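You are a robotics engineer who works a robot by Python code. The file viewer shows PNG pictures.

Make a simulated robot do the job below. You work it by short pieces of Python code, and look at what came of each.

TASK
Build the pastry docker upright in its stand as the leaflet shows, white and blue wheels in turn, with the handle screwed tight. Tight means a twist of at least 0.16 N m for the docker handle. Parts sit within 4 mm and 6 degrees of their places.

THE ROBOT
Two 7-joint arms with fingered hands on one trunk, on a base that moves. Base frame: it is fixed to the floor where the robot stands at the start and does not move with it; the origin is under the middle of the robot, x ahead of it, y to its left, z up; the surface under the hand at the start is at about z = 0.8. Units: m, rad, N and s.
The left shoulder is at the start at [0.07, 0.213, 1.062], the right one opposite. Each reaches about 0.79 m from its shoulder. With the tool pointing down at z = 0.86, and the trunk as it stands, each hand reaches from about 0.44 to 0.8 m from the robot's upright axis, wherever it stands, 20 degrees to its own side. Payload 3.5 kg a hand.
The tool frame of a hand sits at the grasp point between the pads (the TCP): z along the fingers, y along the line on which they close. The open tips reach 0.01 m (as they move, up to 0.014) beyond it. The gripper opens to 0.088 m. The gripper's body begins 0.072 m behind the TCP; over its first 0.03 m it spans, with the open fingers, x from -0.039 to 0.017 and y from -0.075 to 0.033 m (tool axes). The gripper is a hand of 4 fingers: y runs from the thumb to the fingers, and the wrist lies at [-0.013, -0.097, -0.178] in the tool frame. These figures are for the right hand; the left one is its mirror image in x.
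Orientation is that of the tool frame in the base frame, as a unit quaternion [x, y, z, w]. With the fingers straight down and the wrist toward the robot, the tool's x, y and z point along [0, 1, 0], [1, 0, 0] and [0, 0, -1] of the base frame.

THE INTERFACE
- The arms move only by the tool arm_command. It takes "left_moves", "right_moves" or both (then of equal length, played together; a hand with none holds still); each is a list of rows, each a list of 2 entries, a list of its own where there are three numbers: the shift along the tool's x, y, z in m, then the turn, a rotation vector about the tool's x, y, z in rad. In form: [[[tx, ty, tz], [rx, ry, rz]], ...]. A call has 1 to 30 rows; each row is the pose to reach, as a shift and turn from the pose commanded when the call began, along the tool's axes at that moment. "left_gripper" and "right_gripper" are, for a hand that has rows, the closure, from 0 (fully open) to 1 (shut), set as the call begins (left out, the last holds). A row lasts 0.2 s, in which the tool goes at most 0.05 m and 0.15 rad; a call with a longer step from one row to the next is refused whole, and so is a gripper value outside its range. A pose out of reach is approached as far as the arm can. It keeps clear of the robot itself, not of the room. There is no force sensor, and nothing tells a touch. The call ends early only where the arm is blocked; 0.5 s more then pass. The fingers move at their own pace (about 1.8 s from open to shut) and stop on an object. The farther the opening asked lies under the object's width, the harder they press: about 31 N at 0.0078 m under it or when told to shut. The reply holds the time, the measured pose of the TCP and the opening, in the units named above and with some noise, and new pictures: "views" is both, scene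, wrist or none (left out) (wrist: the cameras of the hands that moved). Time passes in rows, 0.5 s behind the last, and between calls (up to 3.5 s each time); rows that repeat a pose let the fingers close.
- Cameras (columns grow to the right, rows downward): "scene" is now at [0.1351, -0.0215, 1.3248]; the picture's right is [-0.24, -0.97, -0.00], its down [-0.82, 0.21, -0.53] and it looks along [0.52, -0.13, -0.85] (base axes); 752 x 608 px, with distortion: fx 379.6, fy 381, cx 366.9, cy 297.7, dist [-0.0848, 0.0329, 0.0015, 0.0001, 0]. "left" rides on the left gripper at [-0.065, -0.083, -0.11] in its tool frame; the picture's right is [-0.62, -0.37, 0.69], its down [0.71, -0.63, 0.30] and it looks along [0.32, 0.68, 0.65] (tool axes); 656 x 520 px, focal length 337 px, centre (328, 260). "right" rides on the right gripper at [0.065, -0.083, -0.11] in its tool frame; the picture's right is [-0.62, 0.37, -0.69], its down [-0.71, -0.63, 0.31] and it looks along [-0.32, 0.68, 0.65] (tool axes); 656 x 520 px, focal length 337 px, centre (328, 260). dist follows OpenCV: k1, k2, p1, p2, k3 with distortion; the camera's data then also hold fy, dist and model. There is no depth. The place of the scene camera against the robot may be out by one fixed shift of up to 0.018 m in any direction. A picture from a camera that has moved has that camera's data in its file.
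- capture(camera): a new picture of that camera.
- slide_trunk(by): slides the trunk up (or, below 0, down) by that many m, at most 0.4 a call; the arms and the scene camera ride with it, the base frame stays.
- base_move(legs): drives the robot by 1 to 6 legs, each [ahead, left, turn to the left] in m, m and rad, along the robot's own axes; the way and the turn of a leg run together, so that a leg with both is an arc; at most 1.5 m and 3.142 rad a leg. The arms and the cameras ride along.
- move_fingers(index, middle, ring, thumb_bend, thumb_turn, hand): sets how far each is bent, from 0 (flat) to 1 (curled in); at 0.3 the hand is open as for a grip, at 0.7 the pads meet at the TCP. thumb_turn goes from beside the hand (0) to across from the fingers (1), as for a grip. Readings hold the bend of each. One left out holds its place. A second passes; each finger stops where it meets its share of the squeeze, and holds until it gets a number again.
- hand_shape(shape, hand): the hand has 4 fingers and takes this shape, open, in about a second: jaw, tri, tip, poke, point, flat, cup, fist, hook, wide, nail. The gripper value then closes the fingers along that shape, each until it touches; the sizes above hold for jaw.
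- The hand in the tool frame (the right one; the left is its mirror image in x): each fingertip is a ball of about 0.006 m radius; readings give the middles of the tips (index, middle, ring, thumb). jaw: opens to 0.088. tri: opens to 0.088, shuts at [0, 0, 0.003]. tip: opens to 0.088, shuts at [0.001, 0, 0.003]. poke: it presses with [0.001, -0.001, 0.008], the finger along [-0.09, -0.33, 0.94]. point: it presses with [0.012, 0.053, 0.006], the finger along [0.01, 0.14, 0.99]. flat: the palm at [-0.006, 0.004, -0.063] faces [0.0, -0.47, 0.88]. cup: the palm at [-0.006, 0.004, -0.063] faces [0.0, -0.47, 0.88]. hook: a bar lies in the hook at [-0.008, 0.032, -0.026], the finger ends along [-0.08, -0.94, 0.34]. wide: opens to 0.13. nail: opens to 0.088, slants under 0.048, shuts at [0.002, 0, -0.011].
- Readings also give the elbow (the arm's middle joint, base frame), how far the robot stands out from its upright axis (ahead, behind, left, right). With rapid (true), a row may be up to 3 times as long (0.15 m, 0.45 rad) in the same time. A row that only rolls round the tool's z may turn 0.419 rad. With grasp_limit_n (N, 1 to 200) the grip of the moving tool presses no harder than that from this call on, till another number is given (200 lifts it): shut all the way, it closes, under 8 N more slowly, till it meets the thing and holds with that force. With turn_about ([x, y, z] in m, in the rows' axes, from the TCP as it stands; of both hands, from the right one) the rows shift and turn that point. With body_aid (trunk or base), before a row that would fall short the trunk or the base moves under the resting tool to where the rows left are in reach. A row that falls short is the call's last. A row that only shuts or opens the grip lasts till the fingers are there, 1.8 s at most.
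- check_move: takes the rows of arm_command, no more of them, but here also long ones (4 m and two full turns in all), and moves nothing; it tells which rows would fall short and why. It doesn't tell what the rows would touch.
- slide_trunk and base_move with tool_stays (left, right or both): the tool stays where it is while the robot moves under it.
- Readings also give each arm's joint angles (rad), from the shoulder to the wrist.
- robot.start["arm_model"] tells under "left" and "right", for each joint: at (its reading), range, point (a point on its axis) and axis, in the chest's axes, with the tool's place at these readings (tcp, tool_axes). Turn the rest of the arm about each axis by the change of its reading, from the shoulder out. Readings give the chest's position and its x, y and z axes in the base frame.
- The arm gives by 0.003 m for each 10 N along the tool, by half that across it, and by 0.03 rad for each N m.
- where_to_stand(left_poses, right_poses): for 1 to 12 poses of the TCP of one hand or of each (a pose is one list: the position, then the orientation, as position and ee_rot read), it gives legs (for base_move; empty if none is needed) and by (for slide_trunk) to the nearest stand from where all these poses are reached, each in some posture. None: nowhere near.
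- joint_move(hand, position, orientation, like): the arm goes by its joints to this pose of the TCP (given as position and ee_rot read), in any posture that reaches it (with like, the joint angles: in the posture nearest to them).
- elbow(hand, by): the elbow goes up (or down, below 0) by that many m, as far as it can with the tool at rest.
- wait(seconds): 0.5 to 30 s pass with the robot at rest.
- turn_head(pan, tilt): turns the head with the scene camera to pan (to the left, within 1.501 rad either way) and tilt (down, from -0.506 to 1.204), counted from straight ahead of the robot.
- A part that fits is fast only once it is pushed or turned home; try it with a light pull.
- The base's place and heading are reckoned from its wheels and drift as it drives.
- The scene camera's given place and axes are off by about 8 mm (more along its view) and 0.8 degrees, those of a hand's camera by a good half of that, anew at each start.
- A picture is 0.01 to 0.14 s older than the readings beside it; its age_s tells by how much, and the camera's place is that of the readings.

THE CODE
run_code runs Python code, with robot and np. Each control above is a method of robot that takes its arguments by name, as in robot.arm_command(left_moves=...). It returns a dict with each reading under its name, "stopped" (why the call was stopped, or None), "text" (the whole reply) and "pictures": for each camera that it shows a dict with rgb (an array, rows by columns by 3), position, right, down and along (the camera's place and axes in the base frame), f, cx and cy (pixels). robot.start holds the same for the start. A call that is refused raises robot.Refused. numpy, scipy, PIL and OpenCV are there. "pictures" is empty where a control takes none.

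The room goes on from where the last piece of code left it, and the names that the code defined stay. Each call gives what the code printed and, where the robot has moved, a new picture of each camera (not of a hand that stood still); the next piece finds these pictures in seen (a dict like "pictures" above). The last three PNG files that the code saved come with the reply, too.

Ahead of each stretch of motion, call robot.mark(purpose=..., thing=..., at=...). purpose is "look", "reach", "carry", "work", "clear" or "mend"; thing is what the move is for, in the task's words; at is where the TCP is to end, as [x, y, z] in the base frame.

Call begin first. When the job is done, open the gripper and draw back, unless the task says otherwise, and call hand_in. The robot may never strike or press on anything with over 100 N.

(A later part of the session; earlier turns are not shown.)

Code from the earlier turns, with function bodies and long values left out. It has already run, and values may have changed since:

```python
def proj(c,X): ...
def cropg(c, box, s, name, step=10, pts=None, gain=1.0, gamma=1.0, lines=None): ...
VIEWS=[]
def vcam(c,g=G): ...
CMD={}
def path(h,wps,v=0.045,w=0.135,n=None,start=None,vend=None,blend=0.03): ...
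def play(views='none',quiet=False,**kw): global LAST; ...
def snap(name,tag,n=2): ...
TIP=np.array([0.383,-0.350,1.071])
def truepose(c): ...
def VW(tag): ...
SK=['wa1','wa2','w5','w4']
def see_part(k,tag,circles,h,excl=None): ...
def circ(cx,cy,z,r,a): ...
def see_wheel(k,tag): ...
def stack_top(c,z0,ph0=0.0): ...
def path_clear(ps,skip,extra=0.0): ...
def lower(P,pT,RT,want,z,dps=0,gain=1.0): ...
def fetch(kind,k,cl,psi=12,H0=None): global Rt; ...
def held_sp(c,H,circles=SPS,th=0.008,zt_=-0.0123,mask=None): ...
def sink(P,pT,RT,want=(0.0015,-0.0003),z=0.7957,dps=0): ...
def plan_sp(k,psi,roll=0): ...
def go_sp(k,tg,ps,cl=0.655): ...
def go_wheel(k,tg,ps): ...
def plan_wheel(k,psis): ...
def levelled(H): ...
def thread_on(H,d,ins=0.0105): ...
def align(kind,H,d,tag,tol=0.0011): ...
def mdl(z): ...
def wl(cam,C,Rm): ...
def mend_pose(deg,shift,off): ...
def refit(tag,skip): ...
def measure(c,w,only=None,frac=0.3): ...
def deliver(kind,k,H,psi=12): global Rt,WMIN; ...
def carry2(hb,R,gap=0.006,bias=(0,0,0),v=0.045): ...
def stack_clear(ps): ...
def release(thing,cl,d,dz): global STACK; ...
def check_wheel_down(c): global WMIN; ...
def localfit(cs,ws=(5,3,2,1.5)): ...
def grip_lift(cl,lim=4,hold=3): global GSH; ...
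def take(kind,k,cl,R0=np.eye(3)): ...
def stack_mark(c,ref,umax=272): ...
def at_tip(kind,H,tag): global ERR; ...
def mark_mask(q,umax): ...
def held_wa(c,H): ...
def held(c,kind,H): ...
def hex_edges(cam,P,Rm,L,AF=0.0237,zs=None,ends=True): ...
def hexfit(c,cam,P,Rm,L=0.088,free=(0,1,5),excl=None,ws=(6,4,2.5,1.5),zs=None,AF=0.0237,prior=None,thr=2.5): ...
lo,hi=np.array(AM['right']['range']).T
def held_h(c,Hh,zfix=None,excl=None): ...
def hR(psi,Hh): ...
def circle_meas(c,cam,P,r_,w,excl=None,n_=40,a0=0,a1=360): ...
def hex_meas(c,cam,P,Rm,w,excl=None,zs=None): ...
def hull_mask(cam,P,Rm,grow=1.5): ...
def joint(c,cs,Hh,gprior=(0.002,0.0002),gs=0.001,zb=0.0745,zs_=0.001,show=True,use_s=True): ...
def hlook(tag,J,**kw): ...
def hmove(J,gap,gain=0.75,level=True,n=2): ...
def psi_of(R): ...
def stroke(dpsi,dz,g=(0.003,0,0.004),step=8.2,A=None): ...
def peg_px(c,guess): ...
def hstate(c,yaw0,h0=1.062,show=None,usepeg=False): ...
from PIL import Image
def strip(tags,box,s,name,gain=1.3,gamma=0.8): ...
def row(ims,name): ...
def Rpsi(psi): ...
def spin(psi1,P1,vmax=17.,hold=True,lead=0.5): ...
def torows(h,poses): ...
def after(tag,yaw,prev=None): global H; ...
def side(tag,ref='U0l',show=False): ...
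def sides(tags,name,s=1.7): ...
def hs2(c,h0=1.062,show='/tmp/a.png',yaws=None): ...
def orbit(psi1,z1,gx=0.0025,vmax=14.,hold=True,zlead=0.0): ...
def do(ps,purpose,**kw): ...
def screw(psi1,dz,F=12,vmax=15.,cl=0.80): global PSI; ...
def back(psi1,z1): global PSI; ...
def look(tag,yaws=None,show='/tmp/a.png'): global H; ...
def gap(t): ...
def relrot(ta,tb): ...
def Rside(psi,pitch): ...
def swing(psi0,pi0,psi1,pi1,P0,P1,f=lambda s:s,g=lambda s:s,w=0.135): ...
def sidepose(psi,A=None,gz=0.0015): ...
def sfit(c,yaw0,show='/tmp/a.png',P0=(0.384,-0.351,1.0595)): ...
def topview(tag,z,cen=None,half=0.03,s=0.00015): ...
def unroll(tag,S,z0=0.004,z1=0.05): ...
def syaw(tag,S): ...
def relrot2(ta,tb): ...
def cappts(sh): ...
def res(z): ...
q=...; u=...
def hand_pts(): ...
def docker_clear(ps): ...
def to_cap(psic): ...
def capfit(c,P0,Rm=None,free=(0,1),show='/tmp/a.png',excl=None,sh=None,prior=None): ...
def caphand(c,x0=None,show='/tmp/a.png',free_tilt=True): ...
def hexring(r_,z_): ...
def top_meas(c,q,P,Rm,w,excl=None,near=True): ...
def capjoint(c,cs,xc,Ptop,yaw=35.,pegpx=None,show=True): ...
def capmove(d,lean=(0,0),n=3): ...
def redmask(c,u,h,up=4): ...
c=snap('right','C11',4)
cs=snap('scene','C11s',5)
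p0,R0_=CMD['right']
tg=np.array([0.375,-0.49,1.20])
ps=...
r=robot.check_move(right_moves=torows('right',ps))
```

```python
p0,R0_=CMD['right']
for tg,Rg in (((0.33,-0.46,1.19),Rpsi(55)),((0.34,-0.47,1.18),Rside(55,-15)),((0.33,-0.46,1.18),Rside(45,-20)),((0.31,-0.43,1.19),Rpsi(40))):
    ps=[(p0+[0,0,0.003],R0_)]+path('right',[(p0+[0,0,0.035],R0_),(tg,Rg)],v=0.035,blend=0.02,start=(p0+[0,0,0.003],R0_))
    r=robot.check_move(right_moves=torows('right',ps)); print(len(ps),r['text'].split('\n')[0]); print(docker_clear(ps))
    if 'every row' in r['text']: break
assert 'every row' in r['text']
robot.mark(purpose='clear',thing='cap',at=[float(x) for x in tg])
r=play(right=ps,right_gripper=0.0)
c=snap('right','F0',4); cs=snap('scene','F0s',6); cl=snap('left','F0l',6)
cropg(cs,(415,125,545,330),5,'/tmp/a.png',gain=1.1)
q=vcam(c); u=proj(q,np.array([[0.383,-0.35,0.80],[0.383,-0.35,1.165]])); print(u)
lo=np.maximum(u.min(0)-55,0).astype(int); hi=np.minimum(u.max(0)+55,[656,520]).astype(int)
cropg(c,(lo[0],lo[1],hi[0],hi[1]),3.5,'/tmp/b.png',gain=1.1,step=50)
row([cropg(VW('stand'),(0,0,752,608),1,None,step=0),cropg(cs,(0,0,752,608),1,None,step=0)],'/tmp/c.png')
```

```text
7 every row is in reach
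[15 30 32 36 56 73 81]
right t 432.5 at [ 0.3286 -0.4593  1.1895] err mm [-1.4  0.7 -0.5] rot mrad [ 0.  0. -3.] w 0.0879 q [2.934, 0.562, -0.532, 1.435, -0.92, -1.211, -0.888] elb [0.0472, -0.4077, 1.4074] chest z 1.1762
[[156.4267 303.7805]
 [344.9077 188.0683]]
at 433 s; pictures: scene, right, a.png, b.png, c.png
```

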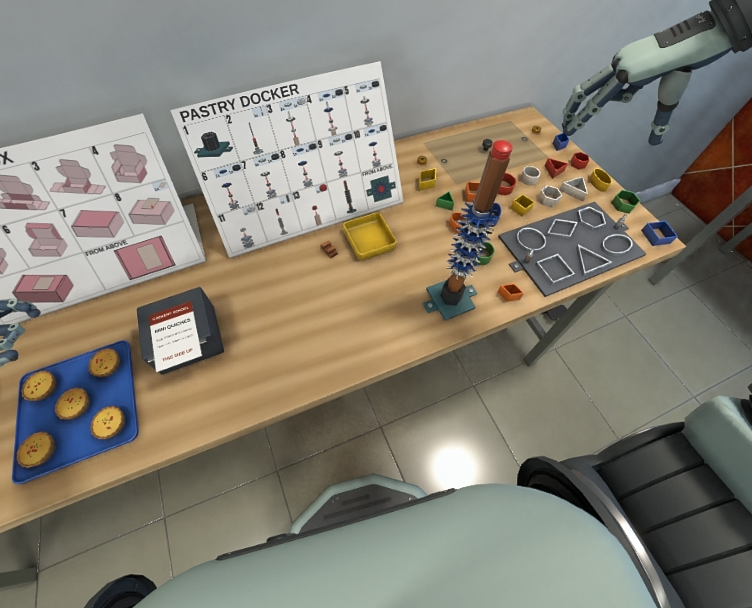

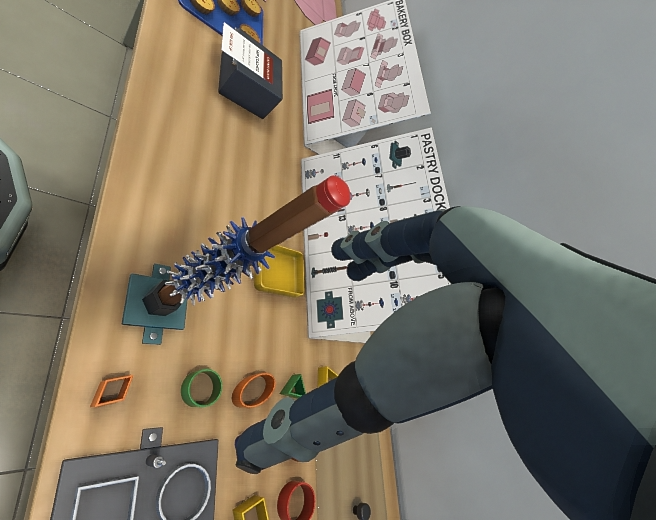

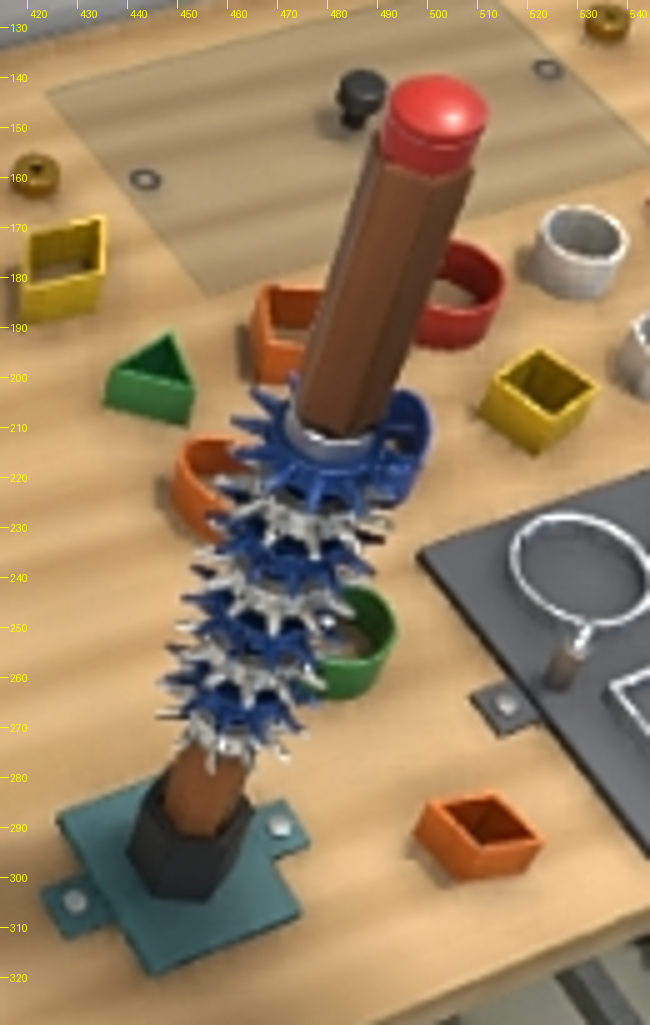

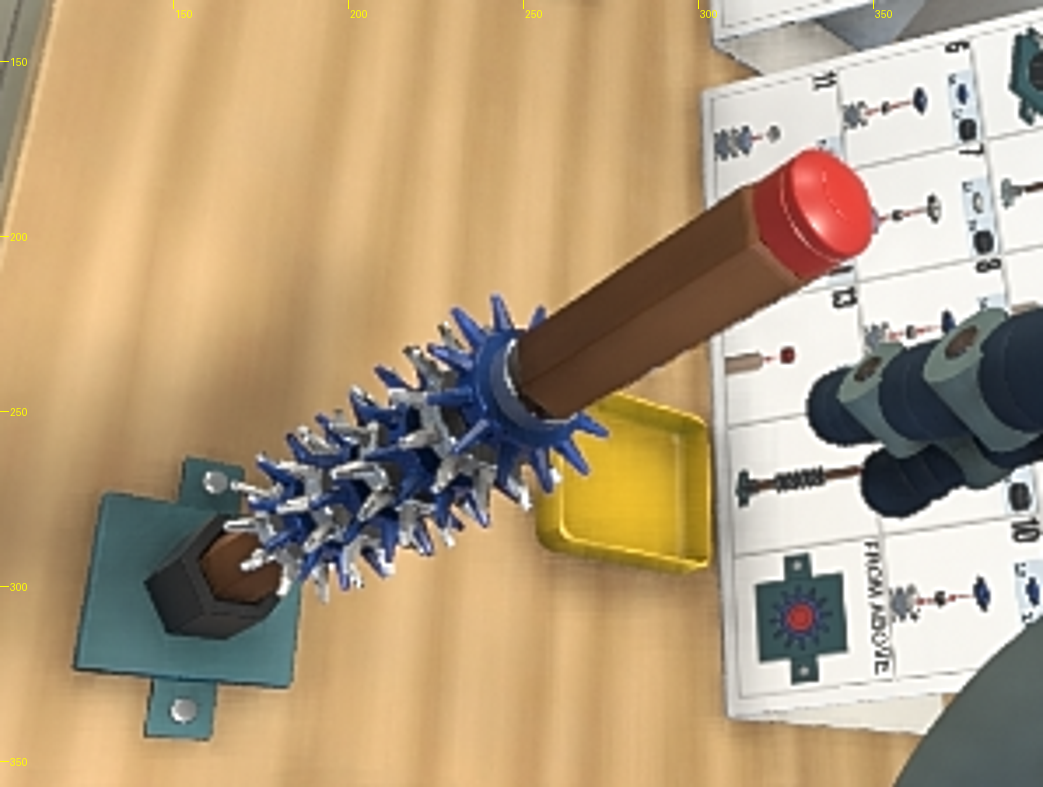

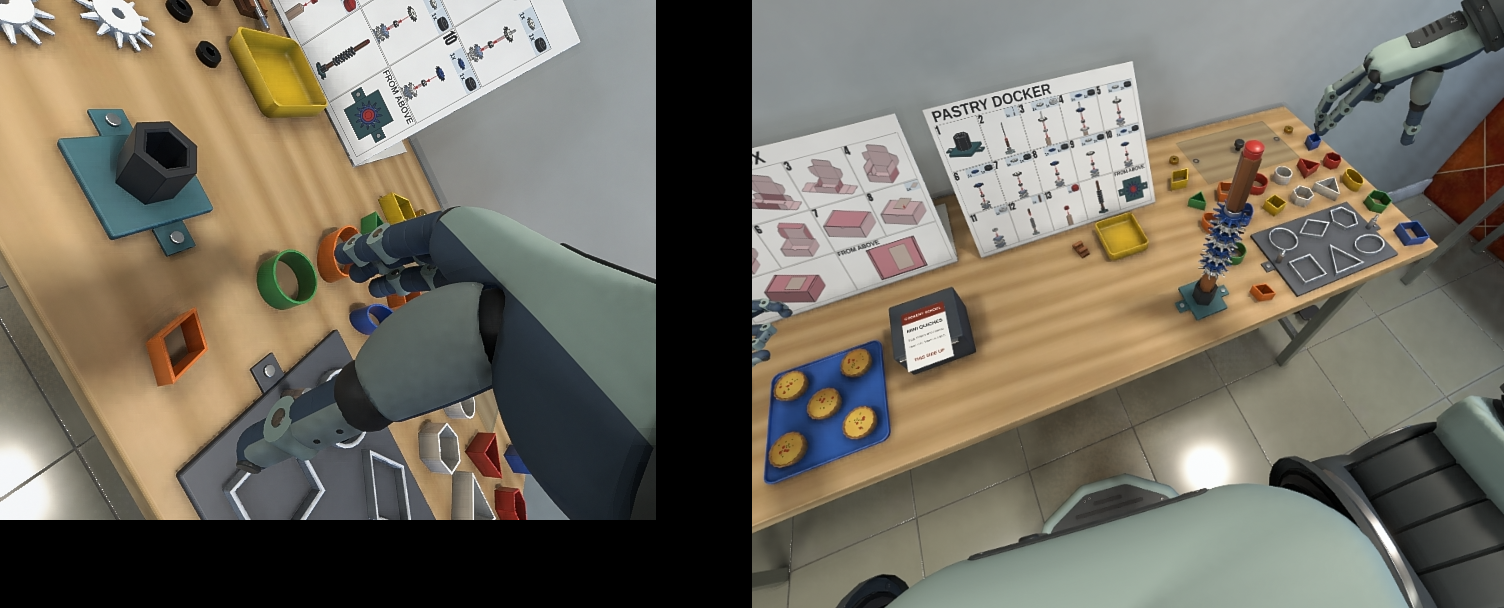

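```python
c=VW('F0'); c['skip']=tuple(SK+['A7']); localfit([c])
P,e=capfit(c,np.array([0.383,-0.350,1.1468]),show=None); print('cap',P,e,'lean deg',np.degrees(np.linalg.norm(P[:2]-TIP[:2])/0.34))
old=[v for v in VIEWS if v['name']=='scene' and v['tag'] in('based','axhover')][0]; print(old['tag'],old['position'],VW('F0s')['position'])
W_=Image.new('RGB',(1400,1000))
for i,v in enumerate((old,VW('F0s'))): W_.paste(cropg(v,(0,95,700,345),2,None,step=0),(0,500*i))
W_.save('/tmp/a.png')
cropg(VW('F0l'),(410,270,620,440),5,'/tmp/b.png',gain=1.2,step=0)
```

```text
cap [ 0.384  -0.349   1.1468] 0.5550960530812858 lean deg 0.2398657417313646
based [ 0.0884 -0.0495  1.4349] [ 0.0901 -0.0473  1.4396]
at 433 s; pictures: a.png, b.png
```

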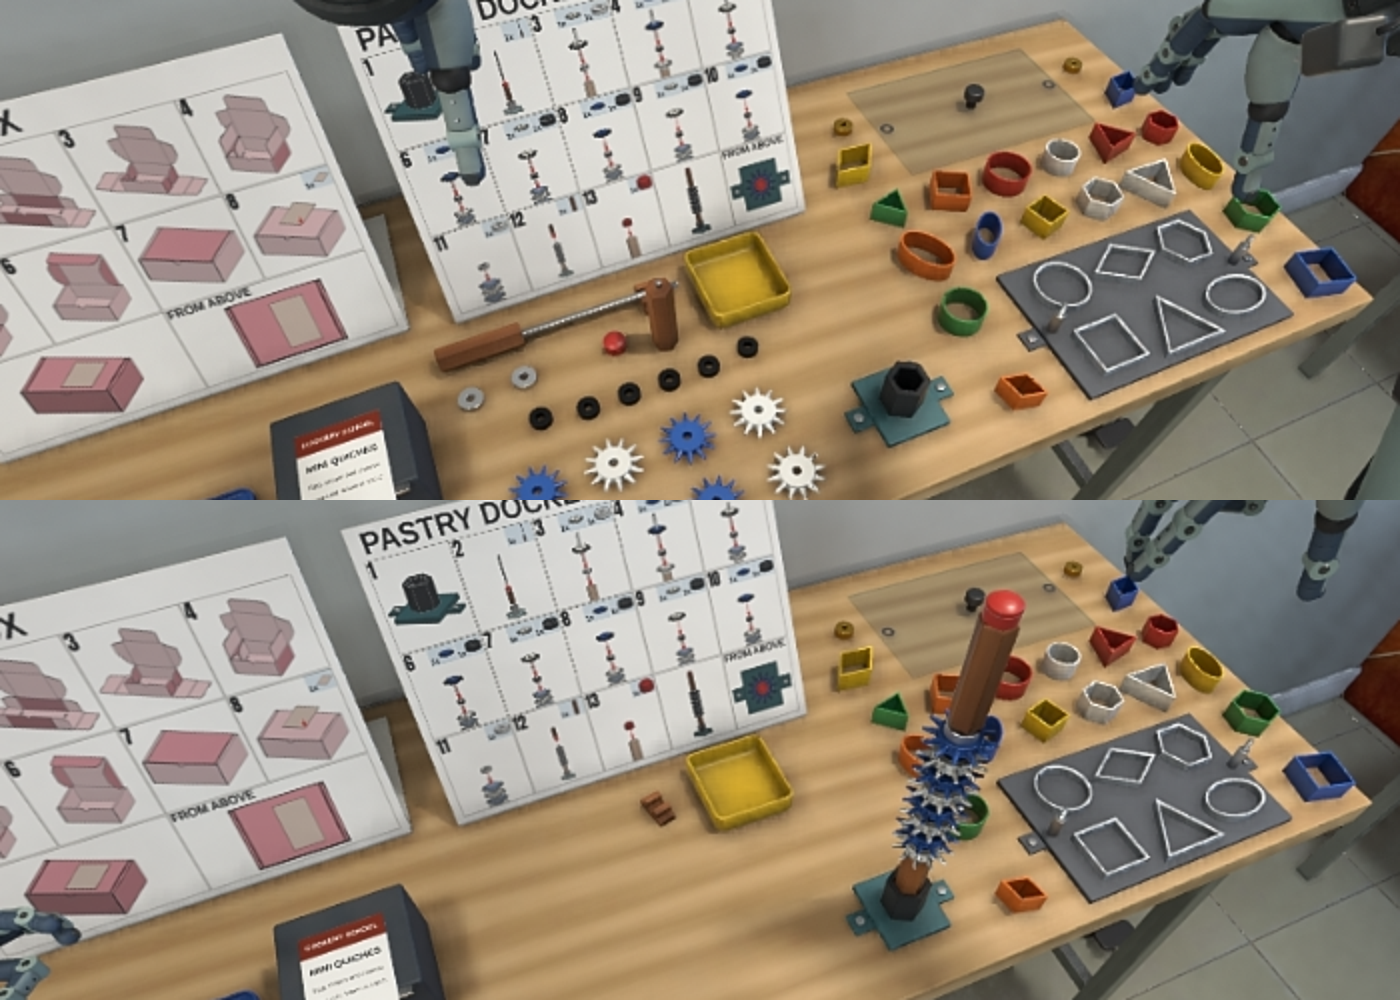

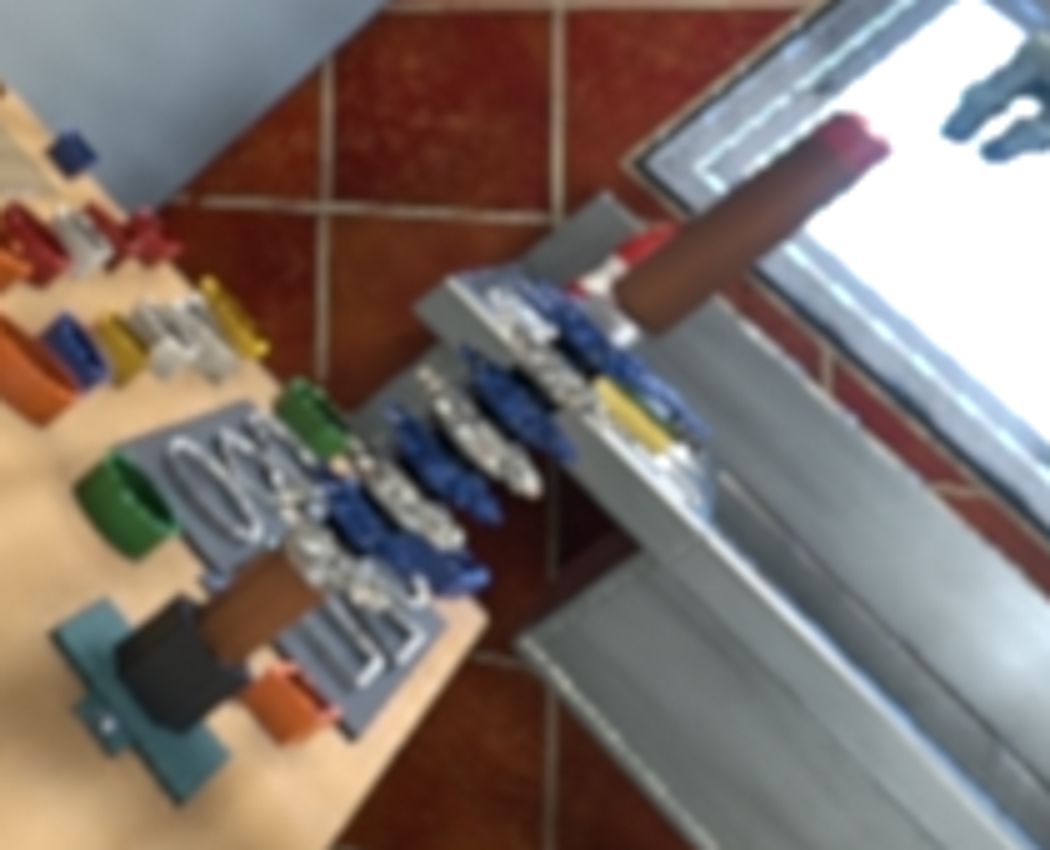

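Request:
hand_in()

```text
Handed in.
```

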